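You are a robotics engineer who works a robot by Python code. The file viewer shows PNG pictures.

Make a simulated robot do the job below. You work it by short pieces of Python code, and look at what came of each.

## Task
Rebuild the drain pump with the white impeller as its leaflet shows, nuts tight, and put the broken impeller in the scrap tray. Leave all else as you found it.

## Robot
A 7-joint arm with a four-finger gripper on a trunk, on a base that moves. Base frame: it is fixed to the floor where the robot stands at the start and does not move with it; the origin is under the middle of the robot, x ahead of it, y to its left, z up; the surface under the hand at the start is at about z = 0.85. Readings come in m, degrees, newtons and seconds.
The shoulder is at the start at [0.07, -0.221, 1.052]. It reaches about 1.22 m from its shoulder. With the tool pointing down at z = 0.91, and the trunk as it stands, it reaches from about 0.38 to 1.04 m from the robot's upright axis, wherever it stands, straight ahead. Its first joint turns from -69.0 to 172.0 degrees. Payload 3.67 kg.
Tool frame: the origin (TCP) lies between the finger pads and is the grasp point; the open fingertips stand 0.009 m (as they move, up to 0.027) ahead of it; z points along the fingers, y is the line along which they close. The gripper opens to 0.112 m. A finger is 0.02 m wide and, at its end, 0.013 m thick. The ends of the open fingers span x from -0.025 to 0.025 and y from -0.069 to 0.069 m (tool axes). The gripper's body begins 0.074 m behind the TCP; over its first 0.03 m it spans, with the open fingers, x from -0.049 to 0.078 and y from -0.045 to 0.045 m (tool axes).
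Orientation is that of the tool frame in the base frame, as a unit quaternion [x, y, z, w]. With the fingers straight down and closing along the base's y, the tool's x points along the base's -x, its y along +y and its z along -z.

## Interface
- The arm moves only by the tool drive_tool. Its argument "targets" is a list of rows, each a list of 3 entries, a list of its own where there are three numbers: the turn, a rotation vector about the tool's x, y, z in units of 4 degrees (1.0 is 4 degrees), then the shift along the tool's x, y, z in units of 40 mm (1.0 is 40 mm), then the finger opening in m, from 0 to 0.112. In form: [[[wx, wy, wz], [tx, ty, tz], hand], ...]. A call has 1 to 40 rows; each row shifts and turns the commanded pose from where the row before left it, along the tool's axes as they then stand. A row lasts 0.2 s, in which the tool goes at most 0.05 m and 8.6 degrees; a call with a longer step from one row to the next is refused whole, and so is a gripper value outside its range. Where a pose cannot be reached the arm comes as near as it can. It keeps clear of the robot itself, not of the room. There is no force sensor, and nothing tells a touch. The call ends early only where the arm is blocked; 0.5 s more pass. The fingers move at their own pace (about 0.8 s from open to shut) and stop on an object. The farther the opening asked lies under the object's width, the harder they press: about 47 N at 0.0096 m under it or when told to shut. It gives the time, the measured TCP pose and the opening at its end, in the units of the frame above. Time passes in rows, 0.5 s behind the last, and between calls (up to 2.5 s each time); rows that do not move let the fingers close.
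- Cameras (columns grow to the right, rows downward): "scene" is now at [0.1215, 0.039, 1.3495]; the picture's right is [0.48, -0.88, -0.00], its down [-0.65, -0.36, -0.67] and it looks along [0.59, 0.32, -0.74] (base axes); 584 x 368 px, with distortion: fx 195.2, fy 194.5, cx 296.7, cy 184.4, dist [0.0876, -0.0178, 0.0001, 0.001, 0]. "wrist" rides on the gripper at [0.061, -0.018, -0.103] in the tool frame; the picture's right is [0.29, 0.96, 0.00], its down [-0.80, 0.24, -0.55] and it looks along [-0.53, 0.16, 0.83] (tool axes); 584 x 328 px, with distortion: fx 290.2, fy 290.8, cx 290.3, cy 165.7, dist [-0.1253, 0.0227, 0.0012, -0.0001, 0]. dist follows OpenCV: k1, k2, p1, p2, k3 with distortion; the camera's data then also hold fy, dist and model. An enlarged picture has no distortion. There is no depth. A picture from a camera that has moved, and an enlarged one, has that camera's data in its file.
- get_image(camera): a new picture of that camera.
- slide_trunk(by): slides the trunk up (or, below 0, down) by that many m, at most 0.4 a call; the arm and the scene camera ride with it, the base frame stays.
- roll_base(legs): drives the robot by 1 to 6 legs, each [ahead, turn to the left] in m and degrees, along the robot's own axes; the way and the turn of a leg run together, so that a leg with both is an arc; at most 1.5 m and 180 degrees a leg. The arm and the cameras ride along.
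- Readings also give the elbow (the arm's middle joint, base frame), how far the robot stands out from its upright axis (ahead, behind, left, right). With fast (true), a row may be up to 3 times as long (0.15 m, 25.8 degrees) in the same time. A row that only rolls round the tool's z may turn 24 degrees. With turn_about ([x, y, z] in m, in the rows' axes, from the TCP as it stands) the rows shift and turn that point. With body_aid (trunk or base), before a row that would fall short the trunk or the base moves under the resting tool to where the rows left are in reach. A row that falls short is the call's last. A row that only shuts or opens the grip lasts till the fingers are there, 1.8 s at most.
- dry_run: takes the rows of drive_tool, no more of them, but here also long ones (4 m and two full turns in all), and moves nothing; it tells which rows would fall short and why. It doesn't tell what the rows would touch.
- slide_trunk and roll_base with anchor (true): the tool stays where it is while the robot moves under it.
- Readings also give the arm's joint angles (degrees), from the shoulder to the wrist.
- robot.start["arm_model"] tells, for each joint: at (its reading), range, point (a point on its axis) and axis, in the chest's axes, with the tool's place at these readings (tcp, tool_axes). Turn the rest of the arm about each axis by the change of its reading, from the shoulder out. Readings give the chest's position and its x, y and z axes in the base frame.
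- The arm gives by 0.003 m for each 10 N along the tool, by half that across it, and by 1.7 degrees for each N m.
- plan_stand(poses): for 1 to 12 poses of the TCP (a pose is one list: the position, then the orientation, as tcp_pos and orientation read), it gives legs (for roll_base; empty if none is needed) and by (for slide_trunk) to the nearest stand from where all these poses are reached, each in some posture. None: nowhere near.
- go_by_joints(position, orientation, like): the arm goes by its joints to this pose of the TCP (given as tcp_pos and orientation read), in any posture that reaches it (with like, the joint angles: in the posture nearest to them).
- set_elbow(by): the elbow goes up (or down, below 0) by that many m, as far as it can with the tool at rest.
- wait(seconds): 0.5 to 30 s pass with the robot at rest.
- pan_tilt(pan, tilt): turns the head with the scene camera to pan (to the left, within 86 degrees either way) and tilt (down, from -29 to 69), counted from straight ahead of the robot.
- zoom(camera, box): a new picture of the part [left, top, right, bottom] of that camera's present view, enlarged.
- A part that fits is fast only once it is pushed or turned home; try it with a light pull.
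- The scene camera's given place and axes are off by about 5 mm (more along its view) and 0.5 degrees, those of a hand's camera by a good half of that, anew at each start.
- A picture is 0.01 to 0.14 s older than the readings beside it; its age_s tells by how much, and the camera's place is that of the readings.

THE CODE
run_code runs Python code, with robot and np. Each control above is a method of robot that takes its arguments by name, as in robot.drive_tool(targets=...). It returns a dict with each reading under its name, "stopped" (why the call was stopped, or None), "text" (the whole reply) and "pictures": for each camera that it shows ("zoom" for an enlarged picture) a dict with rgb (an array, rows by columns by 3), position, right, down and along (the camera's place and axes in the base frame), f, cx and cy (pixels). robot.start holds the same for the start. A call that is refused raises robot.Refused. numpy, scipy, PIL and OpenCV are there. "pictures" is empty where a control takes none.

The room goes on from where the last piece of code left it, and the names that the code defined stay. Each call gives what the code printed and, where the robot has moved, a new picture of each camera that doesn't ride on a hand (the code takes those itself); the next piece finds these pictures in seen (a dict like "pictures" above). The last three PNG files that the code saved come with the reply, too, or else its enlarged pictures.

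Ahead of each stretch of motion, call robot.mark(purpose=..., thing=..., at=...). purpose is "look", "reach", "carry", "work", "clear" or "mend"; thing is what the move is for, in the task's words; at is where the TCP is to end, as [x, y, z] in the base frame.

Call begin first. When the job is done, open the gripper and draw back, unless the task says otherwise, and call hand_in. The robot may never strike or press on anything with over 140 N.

Request:
begin()

```text
The code runs in /workdir/runs/start0.
t: 0.0
tcp_pos: [0.4952, 0.2116, 1.1891]
orientation: [0.0, 1.0, 0.0, 0.0]
finger_gap: 0.1116
joint angles: [169.6, -7.0, 46.8, 99.2, -3.0, -68.6, 48.2]
elbow: [0.1882, -0.1319, 1.5525]
trunk travel left (down, up): [-0.5, 0.34]
robot x, y, heading: [0.0032, 0.0022, 0.2]
stands out: [0.56, 0.28, 0.3, 0.3]
chest position: [-0.0002, -0.0007, 1.0524]
chest axes: [[1.0, 0.0, -0.0001], [0.0, 1.0, 0.0001], [0.0001, -0.0001, 1.0]]
head pan, tilt: [28.7, 47.7]
at 0 s; pictures: scene
```

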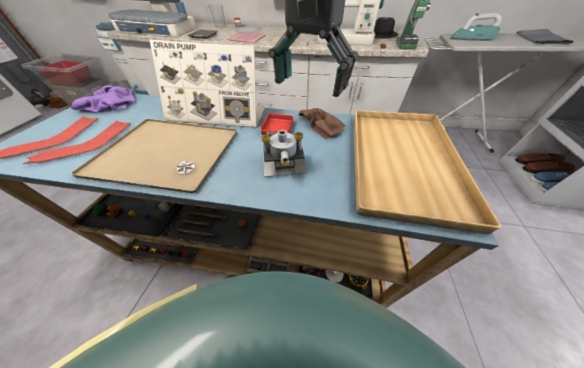

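```python
print(robot.start.keys())
print(robot.start['arm_model'])
from PIL import Image
def sv(p,name,s=1):
    im=Image.fromarray(p['rgb'])
    if s!=1: im=im.resize((int(im.width*s),int(im.height*s)),Image.LANCZOS)
    im.save(name)
z1=robot.zoom(camera='scene',box=[145,35,265,130])
print(z1['text'])
p=z1['pictures']['zoom'];print({k:v for k,v in p.items() if k!='rgb'},p['rgb'].shape)
sv(p,'a.png',2)
z2=robot.zoom(camera='scene',box=[240,105,340,185]); sv(z2['pictures']['zoom'],'b.png',2)
w=robot.get_image(camera='wrist'); sv(w['pictures']['wrist'],'c.png',2)
print({k:v for k,v in w['pictures']['wrist'].items() if k!='rgb'})
```

```text
dict_keys(['stopped', 'text', 't', 'tcp_pos', 'orientation', 'finger_gap', 'joint angles', 'elbow', 'trunk travel left (down, up)', 'robot x, y, heading', 'stands out', 'chest position', 'chest axes', 'head pan, tilt', 'pictures', 'arm_model'])
{'at': [169.6, -7.02, 46.8, 99.19, -3.03, -68.62, 48.25], 'range': [[-66.0, 170.0], [-23.0, 147.0], [-147.0, 147.0], [2.0, 144.0], [-164.0, 164.0], [-115.0, 115.0], [-172.0, 172.0]], 'point': [[0.0699, -0.1361, 0.0001], [0.0699, -0.2214, 0.0001], [0.0978, -0.2023, 0.1524], [0.1871, -0.1313, 0.5], [0.2926, -0.016, 0.478], [0.495, 0.2108, 0.359], [0.495, 0.2108, 0.304]], 'axis': [[0.0, -1.0, 0.0001], [0.9836, 0.0, -0.1805], [0.1791, 0.1224, 0.9762], [-0.7322, 0.6794, 0.0492], [0.6201, 0.6947, -0.3645], [0.746, -0.6659, 0.0001], [0.0001, 0.0, -1.0]], 'slides': [False, False, False, False, False, False, False], 'tcp': [0.495, 0.2108, 0.1375], 'tool_axes': [[-1.0, 0.0, -0.0001], [0.0, 1.0, 0.0], [0.0001, 0.0, -1.0]]}
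4.07 times; it has an f, cx and cy of its own
{'position': array([0.1215, 0.039 , 1.3495]), 'right': array([ 4.809e-01, -8.768e-01, -1.000e-04]), 'down': array([-0.6486, -0.3556, -0.6729]), 'along': array([ 0.59  ,  0.3237, -0.7397]), 'f': 794.1, 'cx': 649.0, 'cy': 584.5, 'age_s': 0.028} (372, 584, 3)
{'position': array([0.4334, 0.1913, 1.2934]), 'right': array([-0.2869,  0.958 , -0.0012]), 'down': array([0.7974, 0.2395, 0.5539]), 'along': array([ 0.5309,  0.1579, -0.8326]), 'f': 290.2, 'cx': 290.3, 'cy': 165.7, 'fy': 290.8, 'dist': array([-1.253e-01,  2.270e-02,  1.200e-03, -1.000e-04,  0.000e+00]), 'model': 'radial', 'age_s': 0.025}
at 0 s; pictures: a.png, b.png, c.png
```

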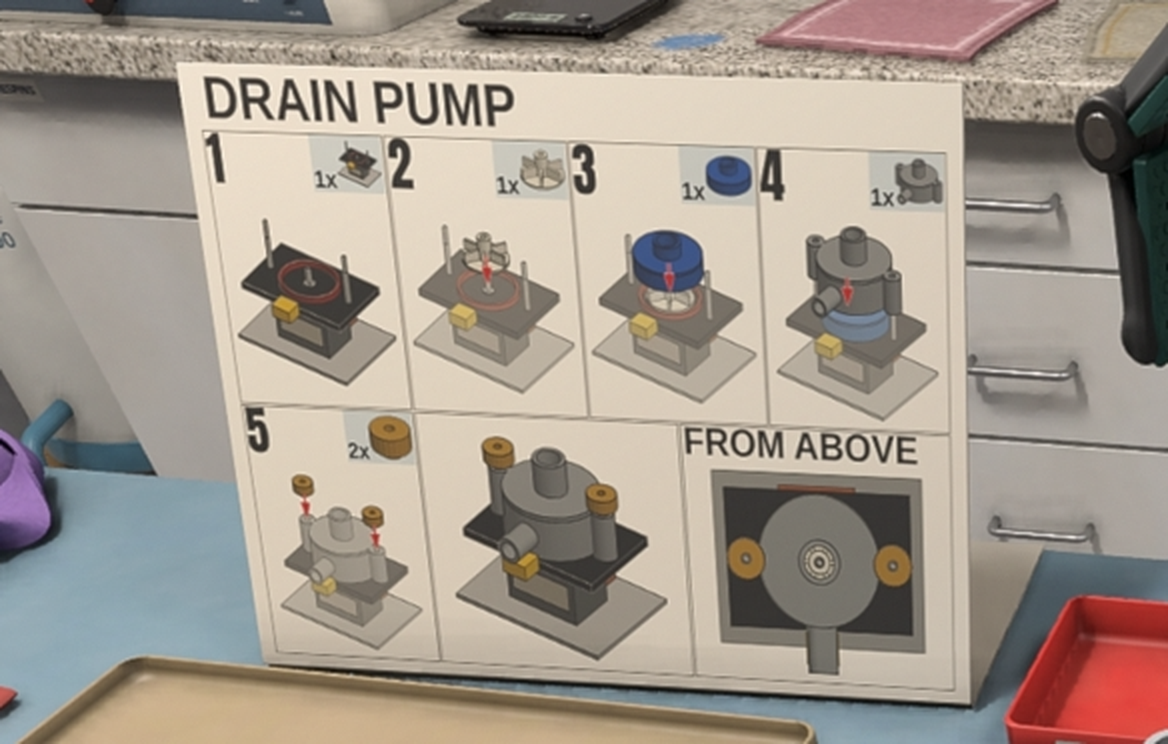

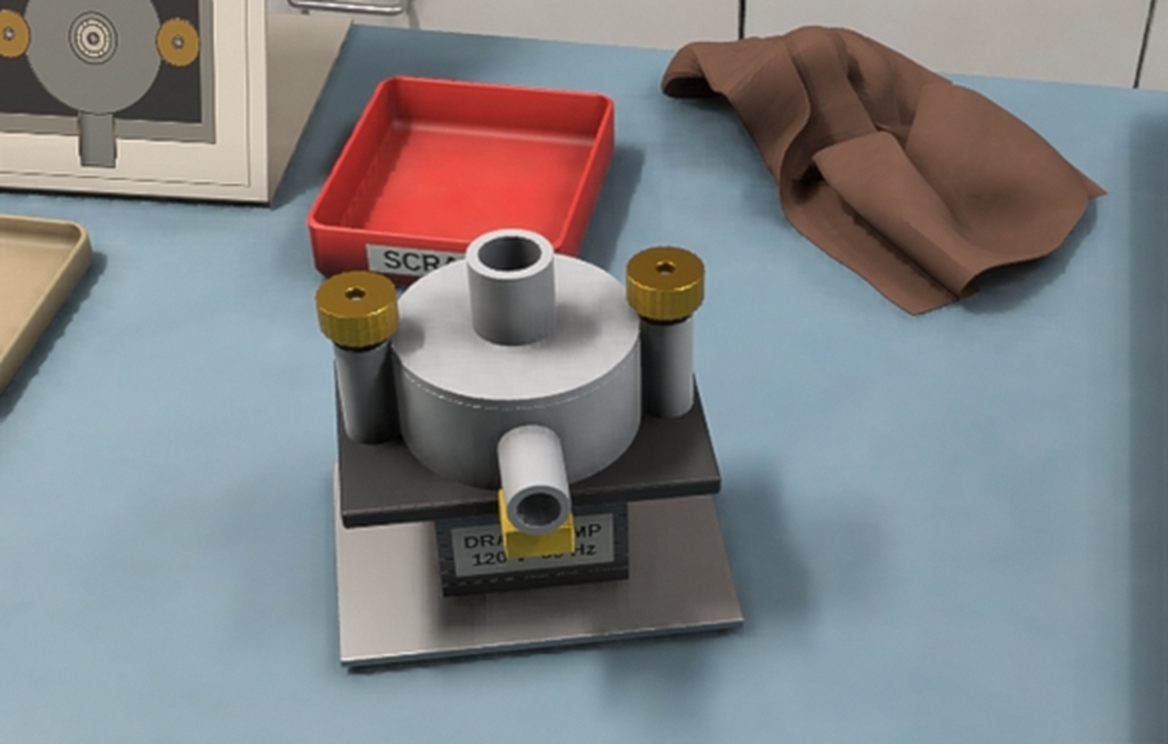

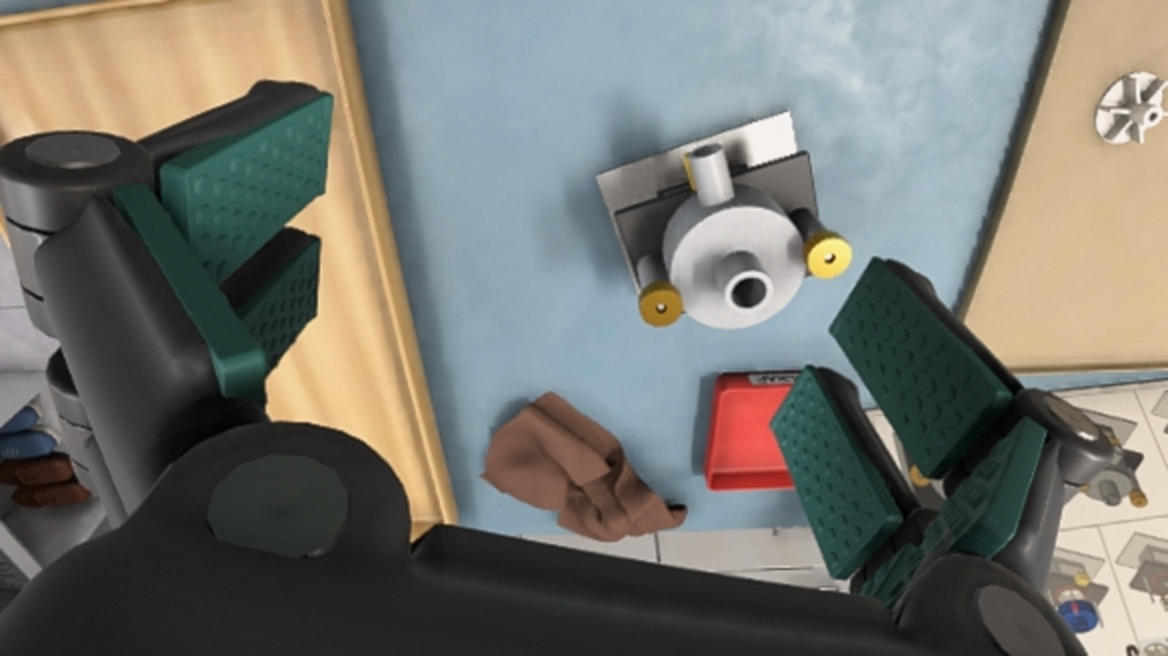

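```python
def zs(cam,box,name=None,s=2):
    z=robot.zoom(camera=cam,box=box); p=z['pictures']['zoom']
    if name: sv(p,name,s)
    return p
zs('scene',[152,48,212,90],'a.png')
zs('scene',[200,48,260,90],'b.png')
zs('scene',[160,85,256,130],'c.png')
```

```text
at 0 s; pictures: a.png, b.png, c.png
```

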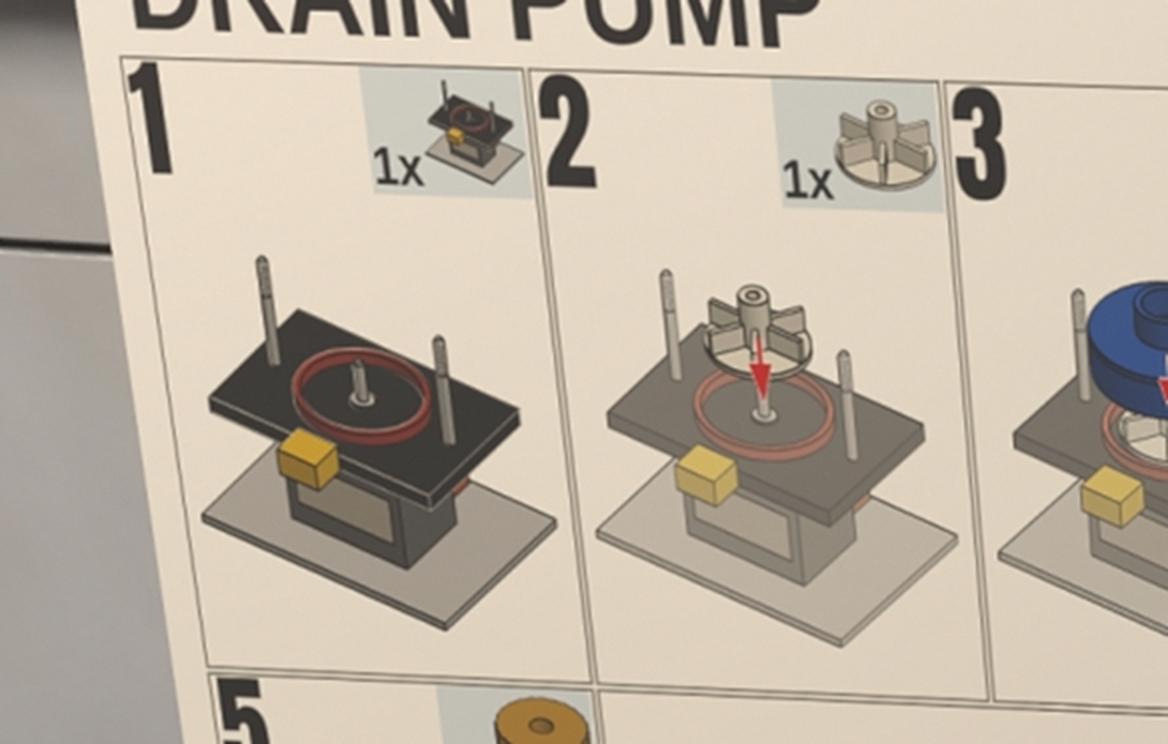

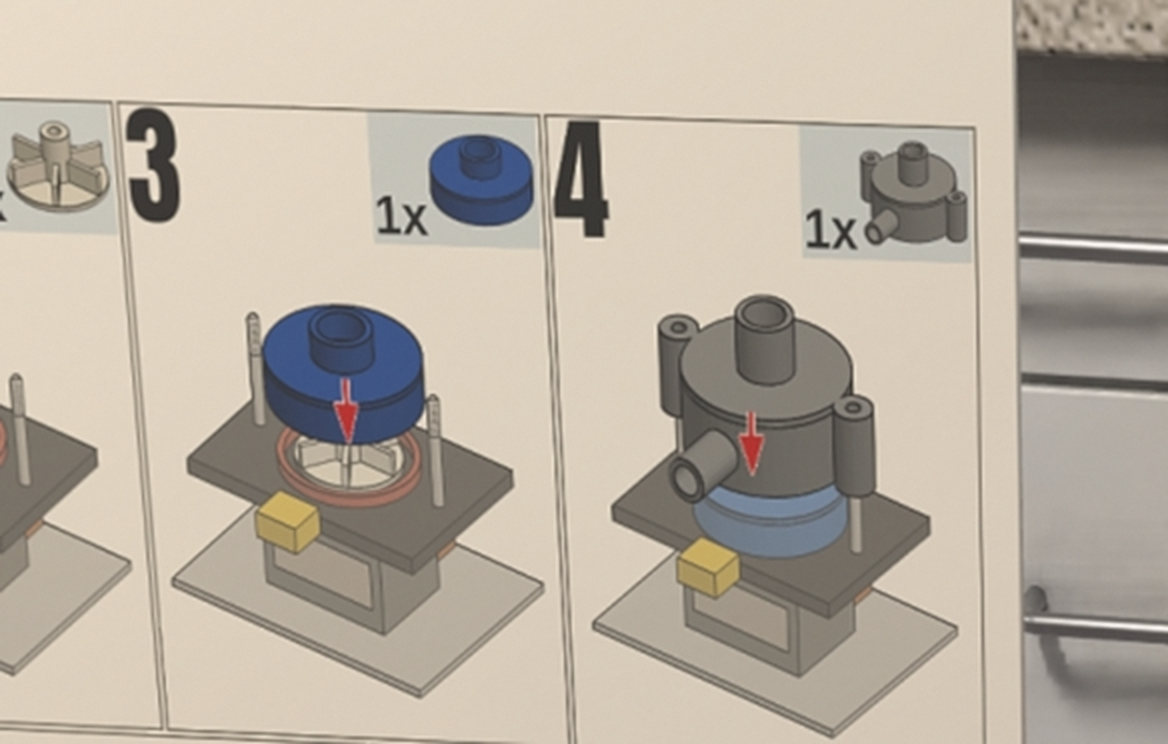

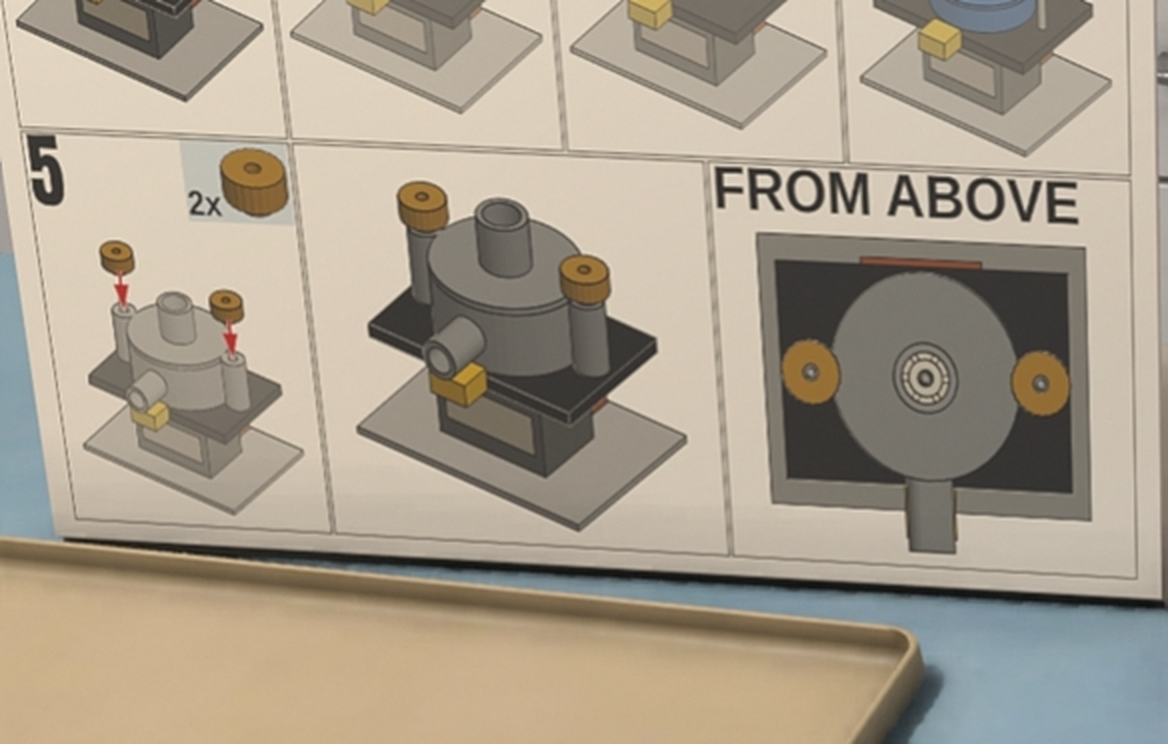

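```python
S_imp=zs('scene',[160,150,215,185],'a.png')
W_pump=zs('wrist',[290,45,440,175],'b.png')
W_imp=zs('wrist',[510,20,584,90],'c.png')
```

```text
at 0 s; pictures: a.png, b.png, c.png
```

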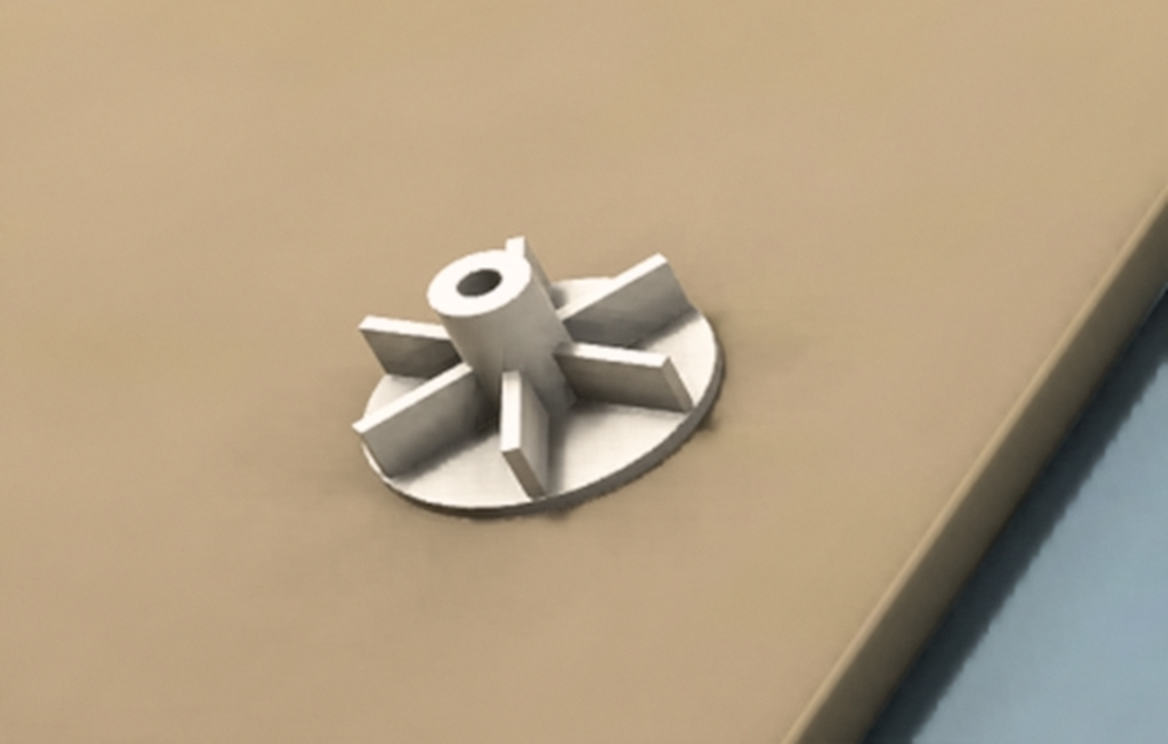

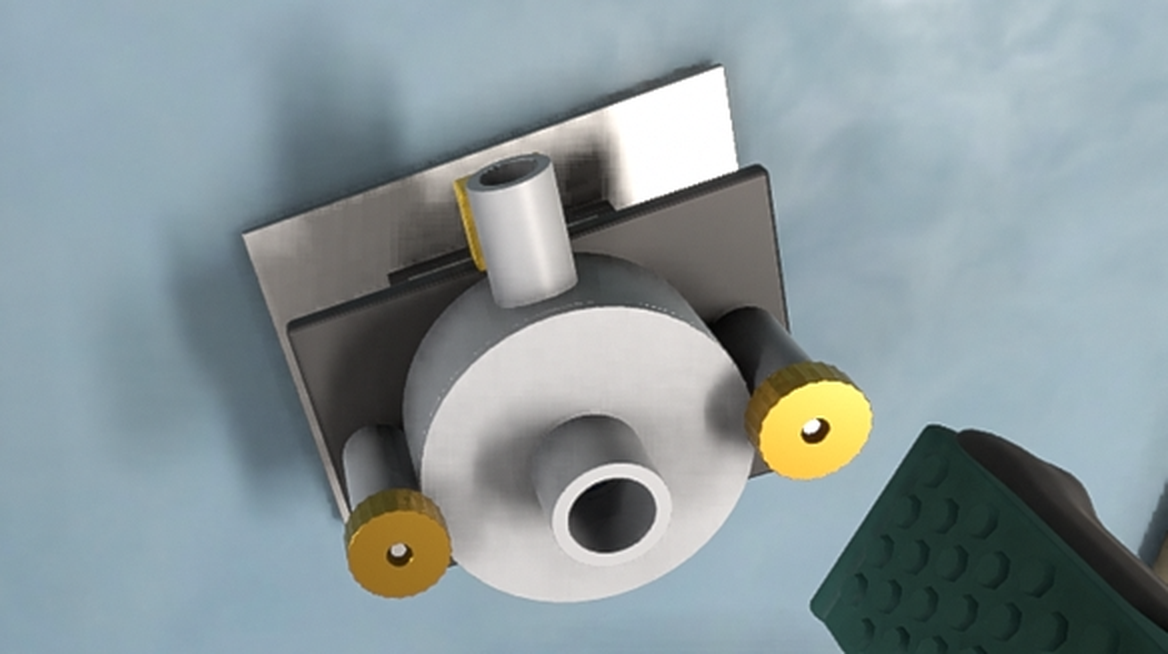

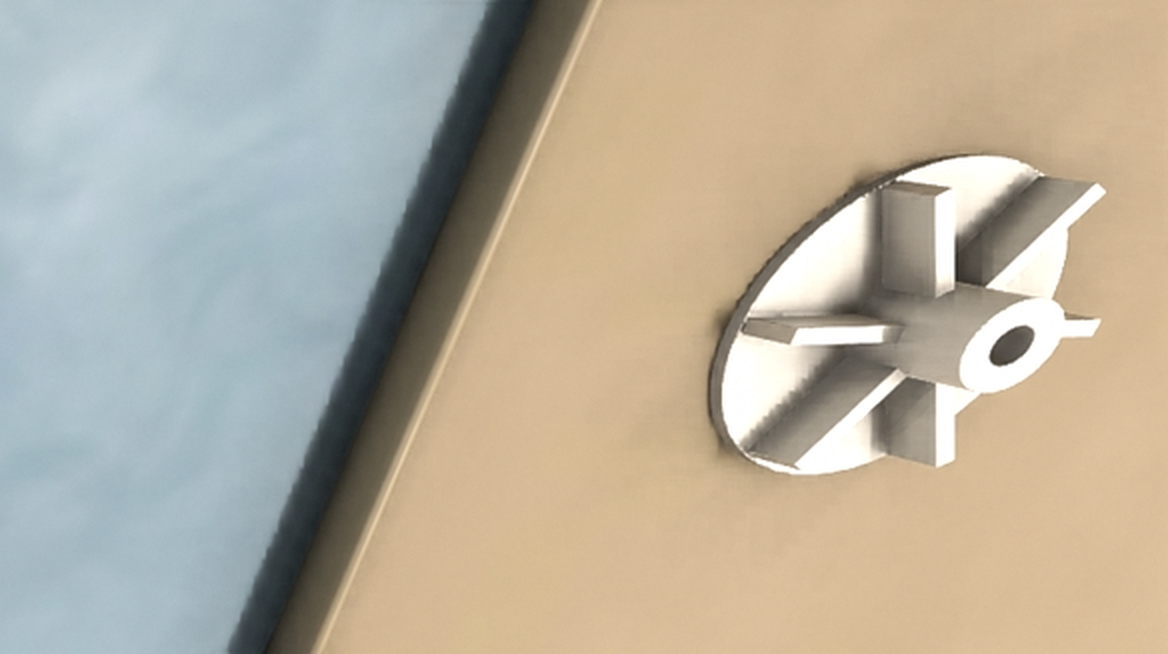

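```python
import cv2
from scipy.spatial.transform import Rotation as Rot
np.set_printoptions(precision=4,suppress=True,linewidth=160)
def ray(p,u,v,s=2):
    u=(u+0.5)/s-0.5; v=(v+0.5)/s-0.5
    f=p['f']; fy=p.get('fy',f)
    if 'dist' in p and p['dist'] is not None:
        K=np.array([[f,0,p['cx']],[0,fy,p['cy']],[0,0,1.]])
        x,y=cv2.undistortPointsIter(np.array([[[u,v]]],float),K,np.array(p['dist'],float),None,None,(3,100,1e-9))[0,0]
    else:
        x=(u-p['cx'])/f; y=(v-p['cy'])/fy
    d=np.array(p['right'])*x+np.array(p['down'])*y+np.array(p['along'])
    return np.array(p['position'],float),d/np.linalg.norm(d)
def proj(p,X,s=2):
    X=np.atleast_2d(X)-np.array(p['position'])
    M=np.array([p['right'],p['down'],p['along']]).T
    c=np.linalg.solve(M,X.T).T
    x=c[:,0]/c[:,2]; y=c[:,1]/c[:,2]
    if 'dist' in p and p['dist'] is not None:
        k1,k2,p1,p2,k3=p['dist']; r2=x*x+y*y; g=1+k1*r2+k2*r2**2+k3*r2**3
        x,y=x*g+2*p1*x*y+p2*(r2+2*x*x), y*g+p1*(r2+2*y*y)+2*p2*x*y
    u=x*p['f']+p['cx']; v=y*p.get('fy',p['f'])+p['cy']
    return np.c_[(u+0.5)*s-0.5,(v+0.5)*s-0.5]
def tri(*rays):
    A=np.zeros((3,3));b=np.zeros(3)
    for o,d in rays:
        P=np.eye(3)-np.outer(d,d);A+=P;b+=P@o
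    X=np.linalg.solve(A,b)
    return X,[round(float(np.linalg.norm((np.eye(3)-np.outer(d,d))@(X-o))),4) for o,d in rays]
def onz(r,z):
    o,d=r; return o+d*(z-o[2])/d[2]
S_pump=z2['pictures']['zoom']
for n,a,b in [('nutL',(356,293),(816,430)),('nutR',(665,267),(399,553)),('inlet',(511,251),(612,514)),('baseFL',(341,660),(722,66)),('baseFR',(743,621),(244,235)),('plateFL',(343,514),(766,170)),('plateFR',(719,482),(289,328)),('outlet',(539,508),(510,171))]:
    print(n,tri(ray(S_pump,*a),ray(W_pump,*b)))
print('imp',tri(ray(S_imp,480,283),ray(W_imp,1012,345)))
print({k:v for k,v in S_pump.items() if k!='rgb'})
print({k:v for k,v in W_pump.items() if k!='rgb'})
```

```text
nutL (array([0.5312, 0.3722, 0.998 ]), [0.0015, 0.0015])
nutR (array([0.5893, 0.2878, 1.0018]), [0.0007, 0.0007])
inlet (array([0.5597, 0.3289, 1.0117]), [0.0011, 0.0011])
baseFL (array([0.4762, 0.3575, 0.8811]), [0.0011, 0.0011])
baseFR (array([0.5617, 0.2406, 0.8828]), [0.0003, 0.0003])
plateFL (array([0.4894, 0.357 , 0.9399]), [0.0013, 0.0013])
plateFR (array([0.5641, 0.2532, 0.9415]), [0.0001, 0.0001])
outlet (array([0.5041, 0.2882, 0.9602]), [0.0004, 0.0004])
imp (array([0.381 , 0.6165, 0.8992]), [0.0018, 0.0018])
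{'position': array([0.1215, 0.039 , 1.3495]), 'right': array([ 0.4809, -0.8768, -0.0001]), 'down': array([-0.6486, -0.3556, -0.6729]), 'along': array([ 0.59  ,  0.3237, -0.7397]), 'f': 917.0, 'cx': 323.0, 'cy': 369.3, 'age_s': 0.028}
{'position': array([0.4334, 0.1913, 1.2934]), 'right': array([-0.2869,  0.958 , -0.0012]), 'down': array([0.7974, 0.2395, 0.5539]), 'along': array([ 0.5309,  0.1579, -0.8326]), 'f': 690.6, 'cx': 103.2, 'cy': 304.6, 'age_s': 0.025}
at 0 s; pictures: none, as the robot has not moved
```

```python
S0=robot.get_image(camera='scene')['pictures']['scene']; sv(S0,'a.png',3)
W0=w['pictures']['wrist']
for n,uv in dict(tray_FL=(73,174),tray_FR=(195,190),tray_BR=(236,131),tray_BL=(146,120),leaf_R=(255,126),leaf_L=(164,120),wood_FL=(358,214),wood_BL=(355,116),tabF=(300,215),tabFR=(497,245)).items():
    print(n,onz(ray(S0,*uv,s=1),0.87))
for n,uv in dict(sFL=(312,222),sBL=(388,77),sBR=(612,97)).items():
    print(n,onz(ray(S_pump,*uv),0.90))
print(tri(ray(S_pump,612,97),ray(W0,708,487)))
R0=Rot.from_quat(robot.start['orientation']); P0=np.array(robot.start['tcp_pos'])
def Rdown(yaw):  # yaw: degrees about base z, 0 = start orientation
    return Rot.from_euler('z',yaw,degrees=True)*Rot.from_quat([0,1,0,0])
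def row(Pa,Ra,Pb,Rb,g):
    return [list(map(float,np.degrees((Ra.inv()*Rb).as_rotvec())/4)),list(map(float,Ra.inv().apply(Pb-Pa)/0.04)),float(g)]
rows=[row(P0,R0,np.array([0.589,0.288,1.02]),Rdown(-100),0.04)]
r=robot.dry_run(targets=rows); print(r)
rows=[row(P0,R0,np.array([0.381,0.6165,0.91]),Rdown(0),0.04)]
r=robot.dry_run(targets=rows); print(r)
rows=[row(P0,R0,np.array([0.68,0.45,0.93]),Rdown(0),0.04)]
r=robot.dry_run(targets=rows); print(r)
```

```text
tray_FL [0.1955 0.9065 0.87  ]
tray_FR [0.3276 0.5203 0.87  ]
tray_BR [0.6532 0.6319 0.87  ]
tray_BL [0.5222 1.0245 0.87  ]
leaf_R [0.7264 0.5851 0.87  ]
leaf_L [0.5614 0.9613 0.87  ]
wood_FL [0.4874 0.0378 0.87  ]
wood_BL [1.0245 0.2181 0.87  ]
tabF [0.403  0.1826 0.87  ]
tabFR [ 0.5631 -0.278   0.87  ]
sFL [0.6815 0.5162 0.9   ]
sBL [0.8059 0.5599 0.9   ]
sBR [0.842  0.4534 0.9   ]
(array([0.7994, 0.4267, 0.9268]), [0.0019, 0.0019])
{'stopped': None, 'text': 'every row is in reach', 'every row is in reach': '', 'pictures': {}}
{'stopped': None, 'text': 'would fall short: row 1 (row 1: joint 2 at its end (1 is at the shoulder); short by 0.151 m and 0.0 degrees; no clear posture reaches the last pose from here; with body_aid the robot looks for a place from which the rows are in reach)', 'would fall short': 'row 1 (row 1: joint 2 at its end (1 is at the shoulder); short by 0.151 m and 0.0 degrees; no clear posture reaches the last pose from here; with body_aid the robot looks for a place from which the rows are in reach)', 'pictures': {}}
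{'stopped': None, 'text': 'every row is in reach', 'every row is in reach': '', 'pictures': {}}
at 0 s; pictures: scene, a.png
```

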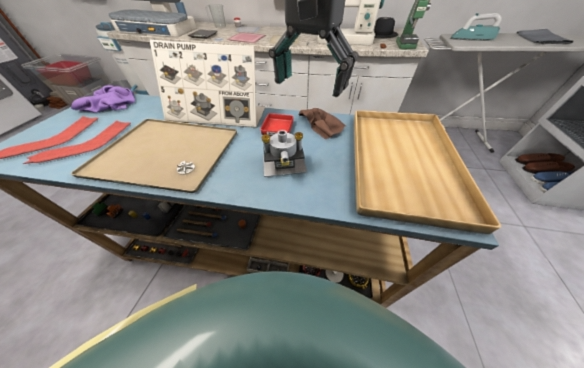

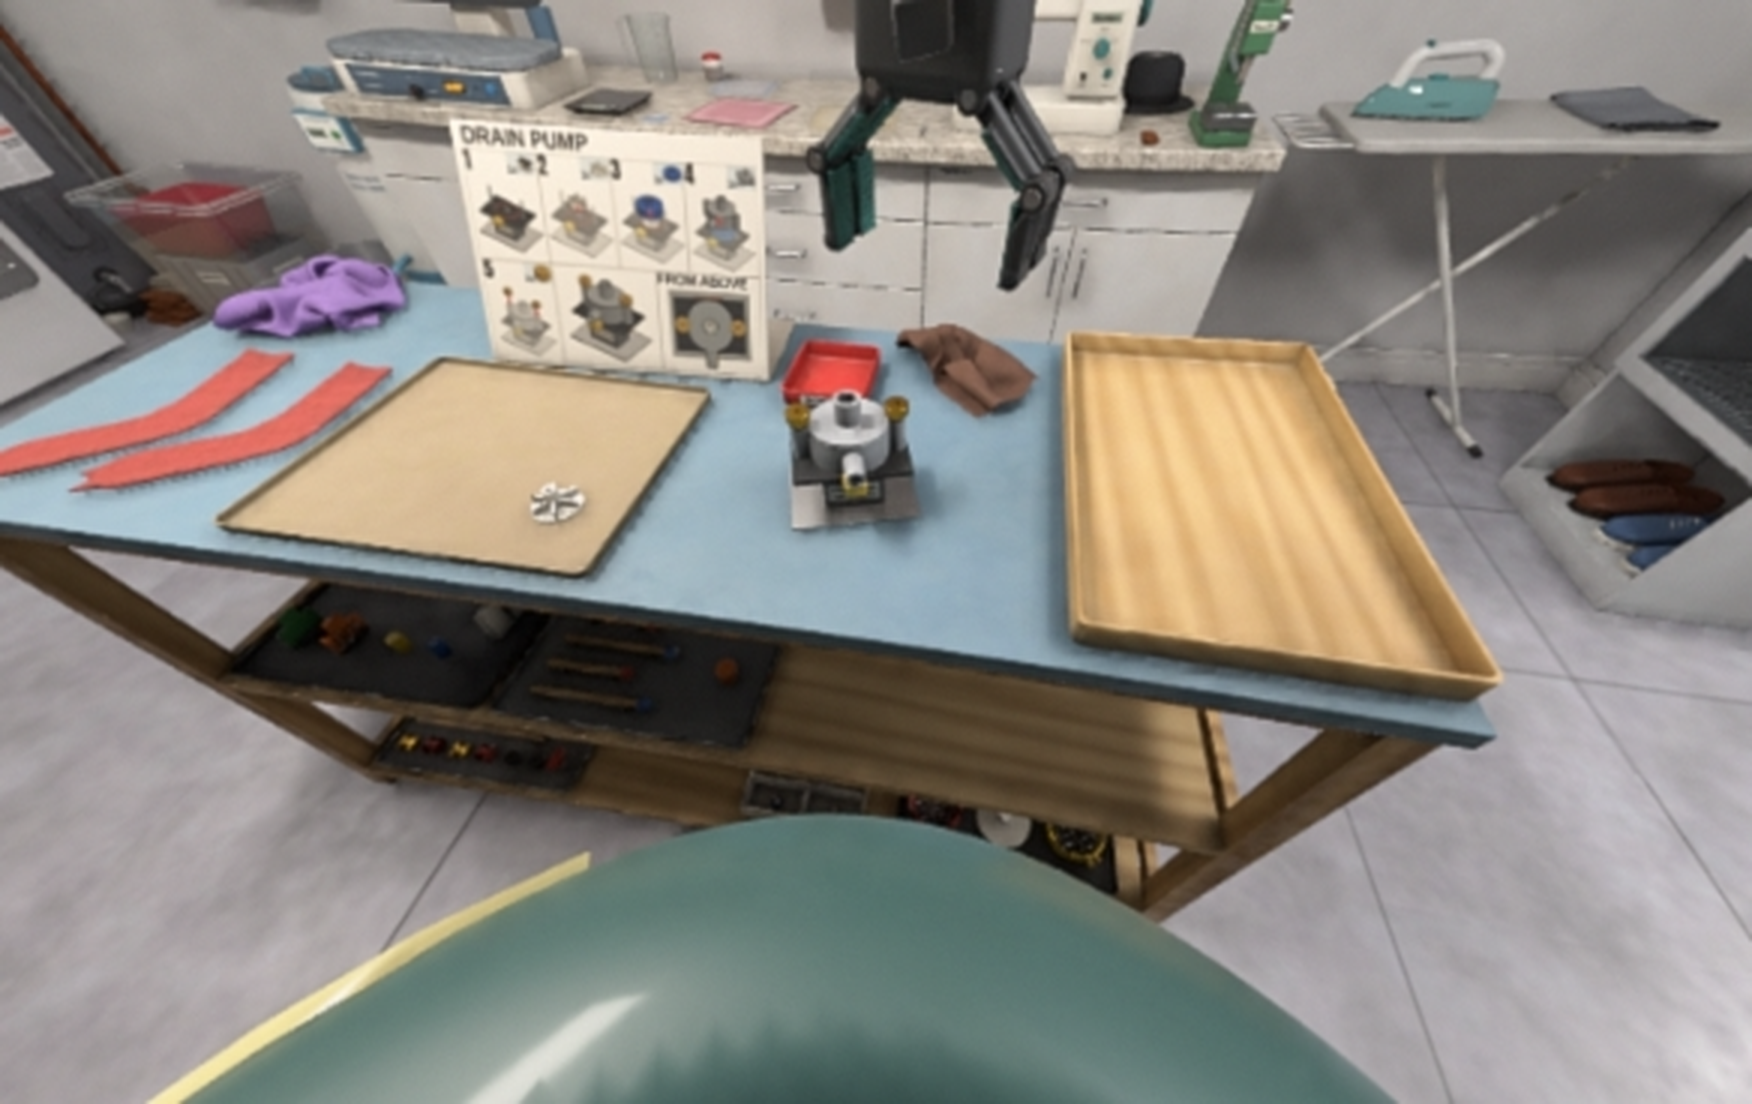

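```python
q_=lambda y:list(map(float,Rdown(y).as_quat()))
poses=[[0.381,0.6165,0.90]+q_(30),[0.589,0.288,1.02]+q_(30),[0.531,0.372,1.02]+q_(30),[0.56,0.33,1.12]+q_(30),[0.75,0.48,0.95]+q_(30),[0.5,0.68,0.9]+q_(30),[0.381,0.6165,1.05]+q_(30)]
print(robot.plan_stand(poses=poses))
AM=robot.start['arm_model']
def fk(q):
    R=Rot.identity(); t=np.zeros(3); pts=[]
    for i in range(7):
        a=np.array(AM['axis'][i]);a/=np.linalg.norm(a);p=np.array(AM['point'][i])
        pts.append(R.apply(p)+t)
        Ri=Rot.from_rotvec(a*np.radians(q[i]-AM['at'][i])); ti=p-Ri.apply(p)
        t=R.apply(ti)+t; R=R*Ri
    return R.apply(AM['tcp'])+t, R*Rot.from_matrix(np.array(AM['tool_axes']).T), pts
from scipy.optimize import least_squares
lo=np.array([r[0] for r in AM['range']]);hi=np.array([r[1] for r in AM['range']])
def ik(P,R,q0,wq=0.0005):
    def f(q):
        p,r,_=fk(q); return np.r_[(p-P)*100,(r*R.inv()).as_rotvec()*30,(q-q0)[:6]*wq]
    s=least_squares(f,np.clip(q0,lo+1e-3,hi-1e-3),bounds=(lo,hi)); return s.x,np.linalg.norm(s.fun[:6])
q0=np.array(AM['at'])
for th in (20,30,40,50):
    print('th',th)
    for n,P in dict(imp=[0.381,0.6165,0.9],pump=[0.56,0.33,1.02],scrap=[0.75,0.48,0.95],tray=[0.5,0.68,0.9]).items():
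        Pr=Rot.from_euler('z',-th,degrees=True).apply(P)-[0,0,1.0524]
        q,e=ik(Pr,Rdown(0),q0); print(n,Pr,q.round(0),round(e,3),fk(q)[2][3])
```

```text
{'stopped': None, 'text': 'legs: [[0.0, -90.0], [-0.15, 0.0], [0.0, 120.0]]\nby: 0.0', 'legs': [[0.0, -90.0], [-0.15, 0.0], [0.0, 120.0]], 'by': 0.0, 'pictures': {}}
th 20
imp [ 0.5689  0.449  -0.1524] [123. -23.  64.  75. -46. -66.  80.] 0.0 [0.4674 0.012  0.2436]
pump [ 0.6391  0.1186 -0.0324] [155.  -9.  32. 102.  -8. -53.  37.] 0.0 [ 0.3147 -0.1233  0.4498]
scrap [ 0.8689  0.1945 -0.1024] [127. -17.  27.  58. -13. -68.  34.] 0.0 [ 0.4857 -0.056   0.2675]
tray [ 0.7024  0.468  -0.1524] [ 96. -23.  90.  51. -84. -91.  74.] 0.214 [0.5315 0.0155 0.0507]
th 30
imp [ 0.6382  0.3434 -0.1524] [137. -23.  43.  82. -19. -54.  58.] 0.0 [0.4098 0.005  0.3241]
pump [ 0.65    0.0058 -0.0324] [157.  -2.  25. 107. -10. -51.  30.] 0.0 [ 0.3051 -0.187   0.4641]
scrap [ 0.8895  0.0407 -0.1024] [130.  -7.  22.  68. -14. -63.  26.] 0.0 [ 0.4867 -0.1469  0.3042]
tray [ 0.773   0.3389 -0.1524] [124. -23.  39.  60. -23. -65.  50.] 0.0 [0.4741 0.003  0.2409]
th 40
imp [ 0.6881  0.2274 -0.1524] [141. -20.  32.  89.  -9. -49.  42.] 0.0 [ 0.3985 -0.0287  0.3559]
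pump [ 0.6411 -0.1072 -0.0324] [160.   4.  17. 113. -12. -49.  22.] 0.0 [ 0.281  -0.2473  0.4761]
scrap [ 0.8831 -0.1144 -0.1024] [134.   3.  16.  77. -16. -59.  18.] 0.0 [ 0.47   -0.2366  0.3339]
tray [ 0.8201  0.1995 -0.1524] [129. -17.  27.  70. -12. -59.  37.] 0.0 [ 0.4706 -0.0503  0.2863]
th 50
imp [ 0.7172  0.1044 -0.1524] [142. -12.  26.  95. -11. -46.  35.] 0.0 [ 0.4097 -0.1016  0.3769]
pump [ 0.6128 -0.2169 -0.0324] [164.   9.   7. 119. -14. -48.  14.] 0.0 [ 0.2427 -0.2991  0.4857]
scrap [ 0.8498 -0.266  -0.1024] [138.  12.   9.  84. -18. -56.   9.] 0.0 [ 0.4356 -0.3215  0.3579]
tray [ 0.8423  0.0541 -0.1524] [132.  -8.  22.  78. -14. -55.  29.] 0.0 [ 0.4756 -0.136   0.3162]
at 0 s; pictures: scene
```

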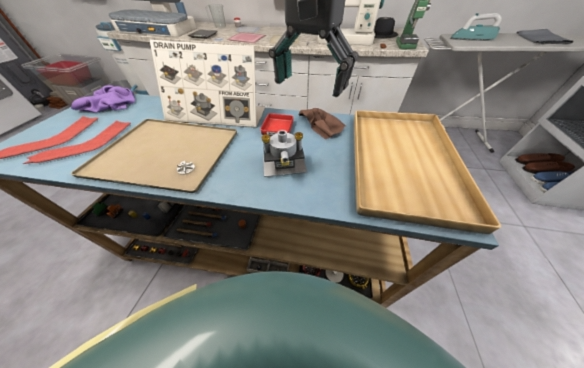

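```python
q=q0.copy()
for th in range(0,50,5):
    Rz=Rot.from_euler('z',-th,degrees=True)
    q,e=ik(Rz.apply(P0)-[0,0,1.0524],Rz*Rdown(0),q); print(th,q.round(0),round(e,3),fk(q)[2][3])
for n,uv in dict(tabA=(100,545),tabB=(900,655),tabC=(1490,742)).items():
    X=onz(ray(S0,*uv,s=3),0.86); print(n,X,X[:2]@[0.945,0.328])
for z in (0.15,0.25,0.35):
  for uv in [(380,775),(740,822),(1140,915)]:
    X=onz(ray(S0,*uv,s=3),z); print(z,X,X[:2]@[0.945,0.328])
```

```text
0 [170.  -7.  47.  99.  -3. -69.  48.] 0.0 [ 0.1876 -0.1306  0.4997]
5 [170.  -4.  44. 102.  -4. -68.  50.] 0.0 [ 0.1862 -0.1555  0.504 ]
10 [170.  -1.  41. 104.  -6. -68.  53.] 0.0 [ 0.1873 -0.1873  0.5069]
15 [170.   3.  39. 107.  -9. -68.  57.] 0.0 [ 0.1883 -0.2245  0.5078]
20 [170.   8.  37. 109. -13. -68.  61.] 0.0 [ 0.1885 -0.2672  0.5057]
25 [170.  13.  36. 112. -17. -69.  67.] 0.0 [ 0.1877 -0.3159  0.499 ]
30 [170.  19.  36. 114. -23. -71.  73.] 0.0 [ 0.1856 -0.3701  0.4862]
35 [170.  26.  37. 116. -28. -73.  80.] 0.0 [ 0.1817 -0.4286  0.4652]
40 [170.  33.  38. 118. -33. -77.  87.] 0.0 [ 0.1759 -0.4888  0.4348]
45 [170.  41.  40. 121. -38. -82.  94.] 0.0 [ 0.1681 -0.5475  0.3948]
tabA [0.1234 0.9892 0.86  ] 0.4411140163179336
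tabB [0.3993 0.1815 0.86  ] 0.4368546250213846
tabC [ 0.5652 -0.2827  0.86  ] 0.44141317503348176
0.15 [0.0736 1.1655 0.15  ] 0.45180737516350966
0.15 [0.3253 0.4829 0.15  ] 0.465831765060921
0.15 [ 0.5437 -0.2187  0.15  ] 0.4420777739826005
0.25 [0.0776 1.0716 0.25  ] 0.4247796240035672
0.25 [0.3083 0.4459 0.25  ] 0.4376348275818946
0.25 [ 0.5085 -0.1972  0.25  ] 0.4158611608952641
0.35 [0.0815 0.9777 0.35  ] 0.3977518728436248
0.35 [0.2913 0.4089 0.35  ] 0.4094378901028683
0.35 [ 0.4733 -0.1757  0.35  ] 0.3896445478079276
at 0 s; pictures: none, as the robot has not moved
```

```python
import pickle
class C: pass
cmd=C(); cmd.P=P0.copy(); cmd.yaw=0.; cmd.g=0.1116
last=robot.start
def show(r):
    R=Rot.from_quat(r['orientation']); e=(R*Rot.from_quat([0,1,0,0]).inv()).as_euler('zyx',degrees=True)
    print('t',r['t'],'stopped',r['stopped'],'tcp',np.array(r['tcp_pos']),'cmd',cmd.P,'err mm',((np.array(r['tcp_pos'])-cmd.P)*1000).round(1),'ypr',e.round(2),'cmdyaw',round(cmd.yaw,2),'gap',r['finger_gap'],'q',r['joint angles'],'chest',r['chest position'])
def rows_from(pts):
    # pts: list of (P,yaw,g) absolute
    rows=[];Pa,ya=cmd.P,cmd.yaw
    for P,y,g in pts:
        P=np.array(P,float)
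        rows.append([[0.,0.,float(-(y-ya)/4)],list(map(float,Rdown(ya).inv().apply(P-Pa)/0.04)),float(g)]);Pa,ya=P,y
    return rows
def run(pts,quiet=False):
    global last
    for i in range(0,len(pts),40):
        ch=pts[i:i+40]
        r=robot.drive_tool(targets=rows_from(ch)); last=r
        cmd.P=np.array(ch[-1][0],float);cmd.yaw=float(ch[-1][1]);cmd.g=ch[-1][2]
        if not quiet: show(r)
        if r['stopped'] or 'short' in r['text']:
            print('!!!',r['text']); raise RuntimeError('stopped')
    return r
def path(wps,yaw=None,g=None,v=0.035,wy=8.0,blend=0.03,start=None,yspan=(0,1),gspan=(0,1),nmin=2):
    """smooth path through way points (corners rounded), eased speed; yaw and gap change along the way"""
    Ps,ys,gs=start if start else (cmd.P,cmd.yaw,cmd.g)
    yaw=ys if yaw is None else yaw; g=gs if g is None else g
    W=[np.array(Ps,float)]+[np.array(p,float) for p in wps]
    D=[W[0]]
    for i in range(1,len(W)-1):
        a,b,c=W[i-1],W[i],W[i+1]; la,lc=np.linalg.norm(b-a),np.linalg.norm(c-b)
        bl=blend[i-1] if hasattr(blend,'__len__') else blend
        r=min(bl,la*(0.5 if i>1 else 0.95),lc*(0.5 if i<len(W)-2 else 0.95))
        p0=b+(a-b)/la*r;p2=b+(c-b)/lc*r
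        for t in np.linspace(0,1,12): D.append((1-t)**2*p0+2*t*(1-t)*b+t*t*p2)
    D.append(W[-1]);D=np.array(D)
    s=np.r_[0,np.cumsum(np.linalg.norm(np.diff(D,axis=0),axis=1))];L=s[-1]
    for n in range(nmin,400):
        k=np.arange(n)+0.5; ra=min(3.0,n/2); sp=np.minimum(1,np.minimum(k,n-k)/ra+0.05); u=np.cumsum(sp)/sp.sum()
        fy=np.clip((u-yspan[0])/(yspan[1]-yspan[0]),0,1)
        if np.diff(np.r_[0,u]).max()*L<=v and np.diff(np.r_[0,fy]).max()*abs(yaw-ys)<=wy: break
    fg=np.clip((u-gspan[0])/(gspan[1]-gspan[0]),0,1)
    out=[]
    for ui,a,b in zip(u,fy,fg):
        P=np.array([np.interp(ui*L,s,D[:,j]) for j in range(3)]) if L>0 else W[-1]
        out.append((P,ys+(yaw-ys)*a,gs+(g-gs)*b))
    return out
PICS={}
def snap(key,box=None,name=None,s=2,cam='wrist'):
    r=robot.zoom(camera=cam,box=box) if box else robot.get_image(camera=cam)
    p=r['pictures']['zoom' if box else cam]; p=dict(p)
    p['tcp']=np.array(last['tcp_pos']);p['quat']=np.array(last['orientation']);p['cmdP']=cmd.P.copy();p['cmdyaw']=cmd.yaw;p['gap']=last['finger_gap']
    PICS[key]=p
    if name: sv(p,name,s)
    return p
PICS['w0']=dict(W_pump,tcp=P0,quat=np.array(robot.start['orientation']),cmdP=P0,cmdyaw=0.)
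robot.mark(purpose='reach',thing='right nut',at=[0.589,0.288,1.015])
run(path([[0.575,0.30,1.125]],yaw=-50,g=0.07))
print(last['text'])
snap('w1',None,'a.png')
```

```text
t 2.5 stopped None tcp [0.5752 0.2982 1.1247] cmd [0.575 0.3   1.125] err mm [ 0.2 -1.8 -0.3] ypr [-50.05   0.06   0.15] cmdyaw -50.0 gap 0.0696 q [152.5, -11.9, 52.5, 85.9, -15.8, -68.7, 107.9] chest [-0.0, -0.0007, 1.0526]
t: 2.5
tcp_pos: [0.5752, 0.2982, 1.1247]
orientation: [0.423, 0.906, 0.001, -0.001]
finger_gap: 0.0696
joint angles: [152.5, -11.9, 52.5, 85.9, -15.8, -68.7, 107.9]
elbow: [0.3217, -0.0862, 1.4869]
joints allow a turn about the tool's z of: [20.0, -310.0]
trunk travel left (down, up): [-0.5, 0.34]
robot x, y, heading: [0.0032, 0.0022, 0.2]
stands out: [0.638, 0.28, 0.362, 0.301]
chest position: [-0.0, -0.0007, 1.0526]
chest axes: [[1.0, 0.0, -0.0003], [0.0, 1.0, 0.0001], [0.0003, -0.0001, 1.0]]
head pan, tilt: [28.7, 47.7]
at 3 s; pictures: scene, a.png
```

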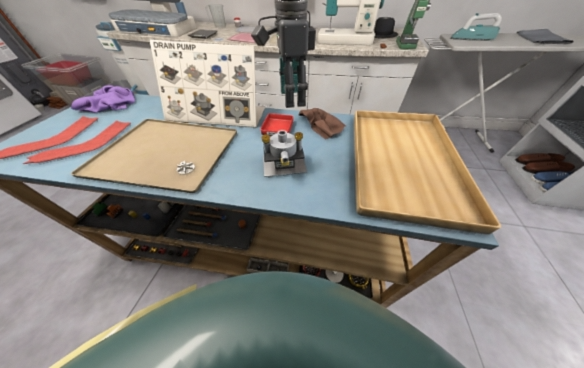

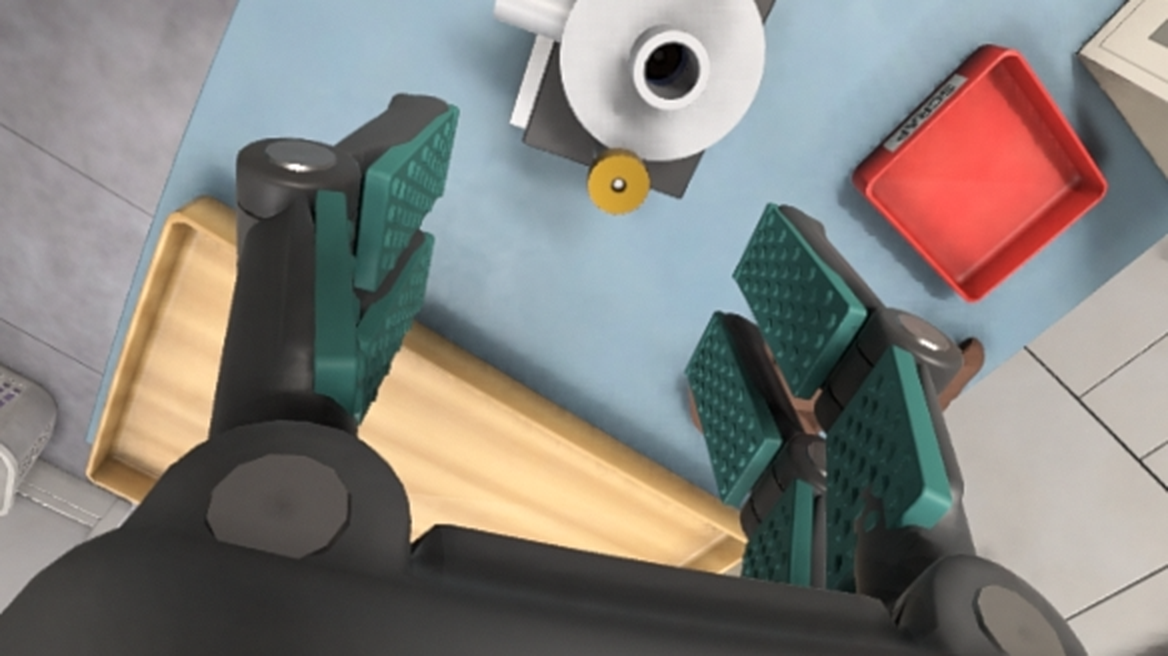

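```python
p=snap('w1z',[245,0,395,115],'a.png')
def rel(p):
    R=Rot.from_quat(p['quat']); return R.inv().apply(np.array(p['position'])-p['tcp']), R.inv().apply(p['right']),R.inv().apply(p['along'])
for k in PICS: print(k,PICS[k]['position'],rel(PICS[k]))
print(last['orientation'],type(last['orientation']))
def fkw(r):
    p,R,_=fk(np.array(r['joint angles'])); A=np.array(r['chest axes']).T
    return A@p+r['chest position']
print(fkw(robot.start),fkw(last))
r=robot.dry_run(targets=rows_from([(cmd.P,-110,0.07)]));print(r['text'])
r=robot.dry_run(targets=rows_from([(cmd.P,-80,0.07)]));print(r['text'])
r=robot.dry_run(targets=rows_from([(cmd.P,y,0.07) for y in range(-40,300,10)]));print(r['text'])
```

```text
w0 [0.4334 0.1913 1.2934] (array([ 0.0618, -0.0203, -0.1043]), array([0.2869, 0.958 , 0.0012]), array([-0.5309,  0.1579,  0.8326]))
w1 [0.5222 0.3326 1.2295] (array([ 0.0607, -0.0184, -0.1047]), array([0.2884, 0.9575, 0.0012]), array([-0.5314,  0.159 ,  0.832 ]))
w1z [0.5222 0.3326 1.2295] (array([ 0.0607, -0.0184, -0.1047]), array([0.2884, 0.9575, 0.0012]), array([-0.5314,  0.159 ,  0.832 ]))
[0.423, 0.906, 0.001, -0.001] <class 'list'>
[0.4948 0.2101 1.1899] [0.5747 0.298  1.1252]
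every row is in reach
every row is in reach
would fall short: row 33, 34 (row 33: joint 6, 7 at its end (1 is at the shoulder); short by 0.003 m and 12.0 degrees; another posture of the arm reaches the last pose; with body_aid the robot looks for a place from which the rows are in reach)
at 3 s; pictures: scene, a.png
```

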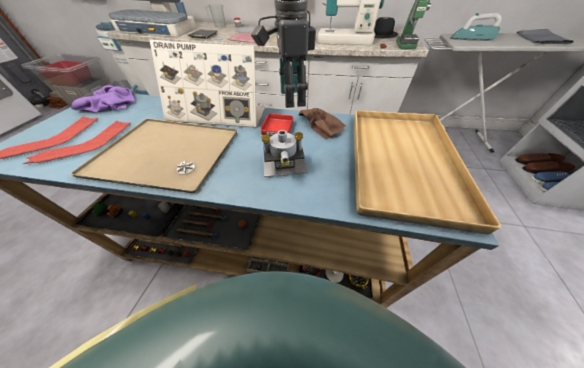

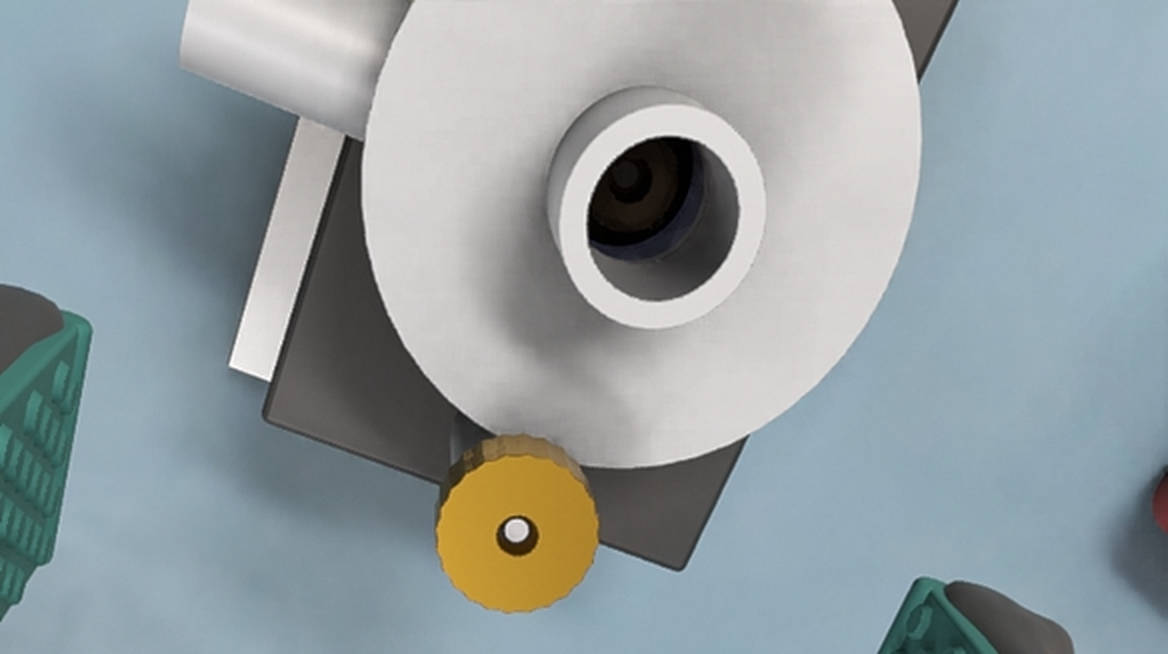

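```python
for n,a,b in [('nutR',(399,553),(517,535)),('inlet',(612,514),(662,216)),('plateFR',(289,328),(265,417)),('baseFR',(244,235),(230,366))]:
    print(n,tri(ray(PICS['w0'],*a),ray(PICS['w1z'],*b)))
robot.mark(purpose='reach',thing='right nut (turn the base so that pump and trays are in reach)',at=[0.575,0.30,1.125])
r=robot.roll_base(legs=[[0,45]],anchor=True); last=r; print(r['text']); show(r)
p=snap('w2z',[245,0,395,115],'a.png');print(p['position'],rel(p))
```

```text
nutR (array([0.6075, 0.2977, 0.9695]), [0.0005, 0.0005])
inlet (array([0.574 , 0.3428, 0.9807]), [0.0001, 0.0001])
plateFR (array([0.5771, 0.2587, 0.9082]), [0.0007, 0.0007])
baseFR (array([0.5731, 0.2448, 0.8478]), [0.0006, 0.0006])
t: 9.6
tcp_pos: [0.5785, 0.2936, 1.1255]
orientation: [0.425, 0.905, -0.001, -0.002]
finger_gap: 0.0696
joint angles: [167.8, 17.4, 17.0, 111.6, -22.2, -63.4, 119.2]
elbow: [0.4071, -0.1143, 1.5326]
trunk travel left (down, up): [-0.5, 0.34]
robot x, y, heading: [-0.0005, -0.0028, 44.3]
stands out: [0.683, 0.28, 0.3, 0.449]
chest position: [0.0001, -0.0009, 1.0524]
chest axes: [[0.7125, 0.7017, -0.0001], [-0.7017, 0.7125, 0.0004], [0.0003, -0.0003, 1.0]]
head pan, tilt: [28.7, 47.7]
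t 9.6 stopped None tcp [0.5785 0.2936 1.1255] cmd [0.575 0.3   1.125] err mm [ 3.5 -6.4  0.5] ypr [-50.31   0.26  -0.01] cmdyaw -50.0 gap 0.0696 q [167.8, 17.4, 17.0, 111.6, -22.2, -63.4, 119.2] chest [0.0001, -0.0009, 1.0524]
[0.525  0.328  1.2286] (array([ 0.0609, -0.0196, -0.1029]), array([0.2881, 0.9576, 0.0006]), array([-0.5315,  0.1593,  0.8319]))
at 10 s; pictures: scene, a.png
```

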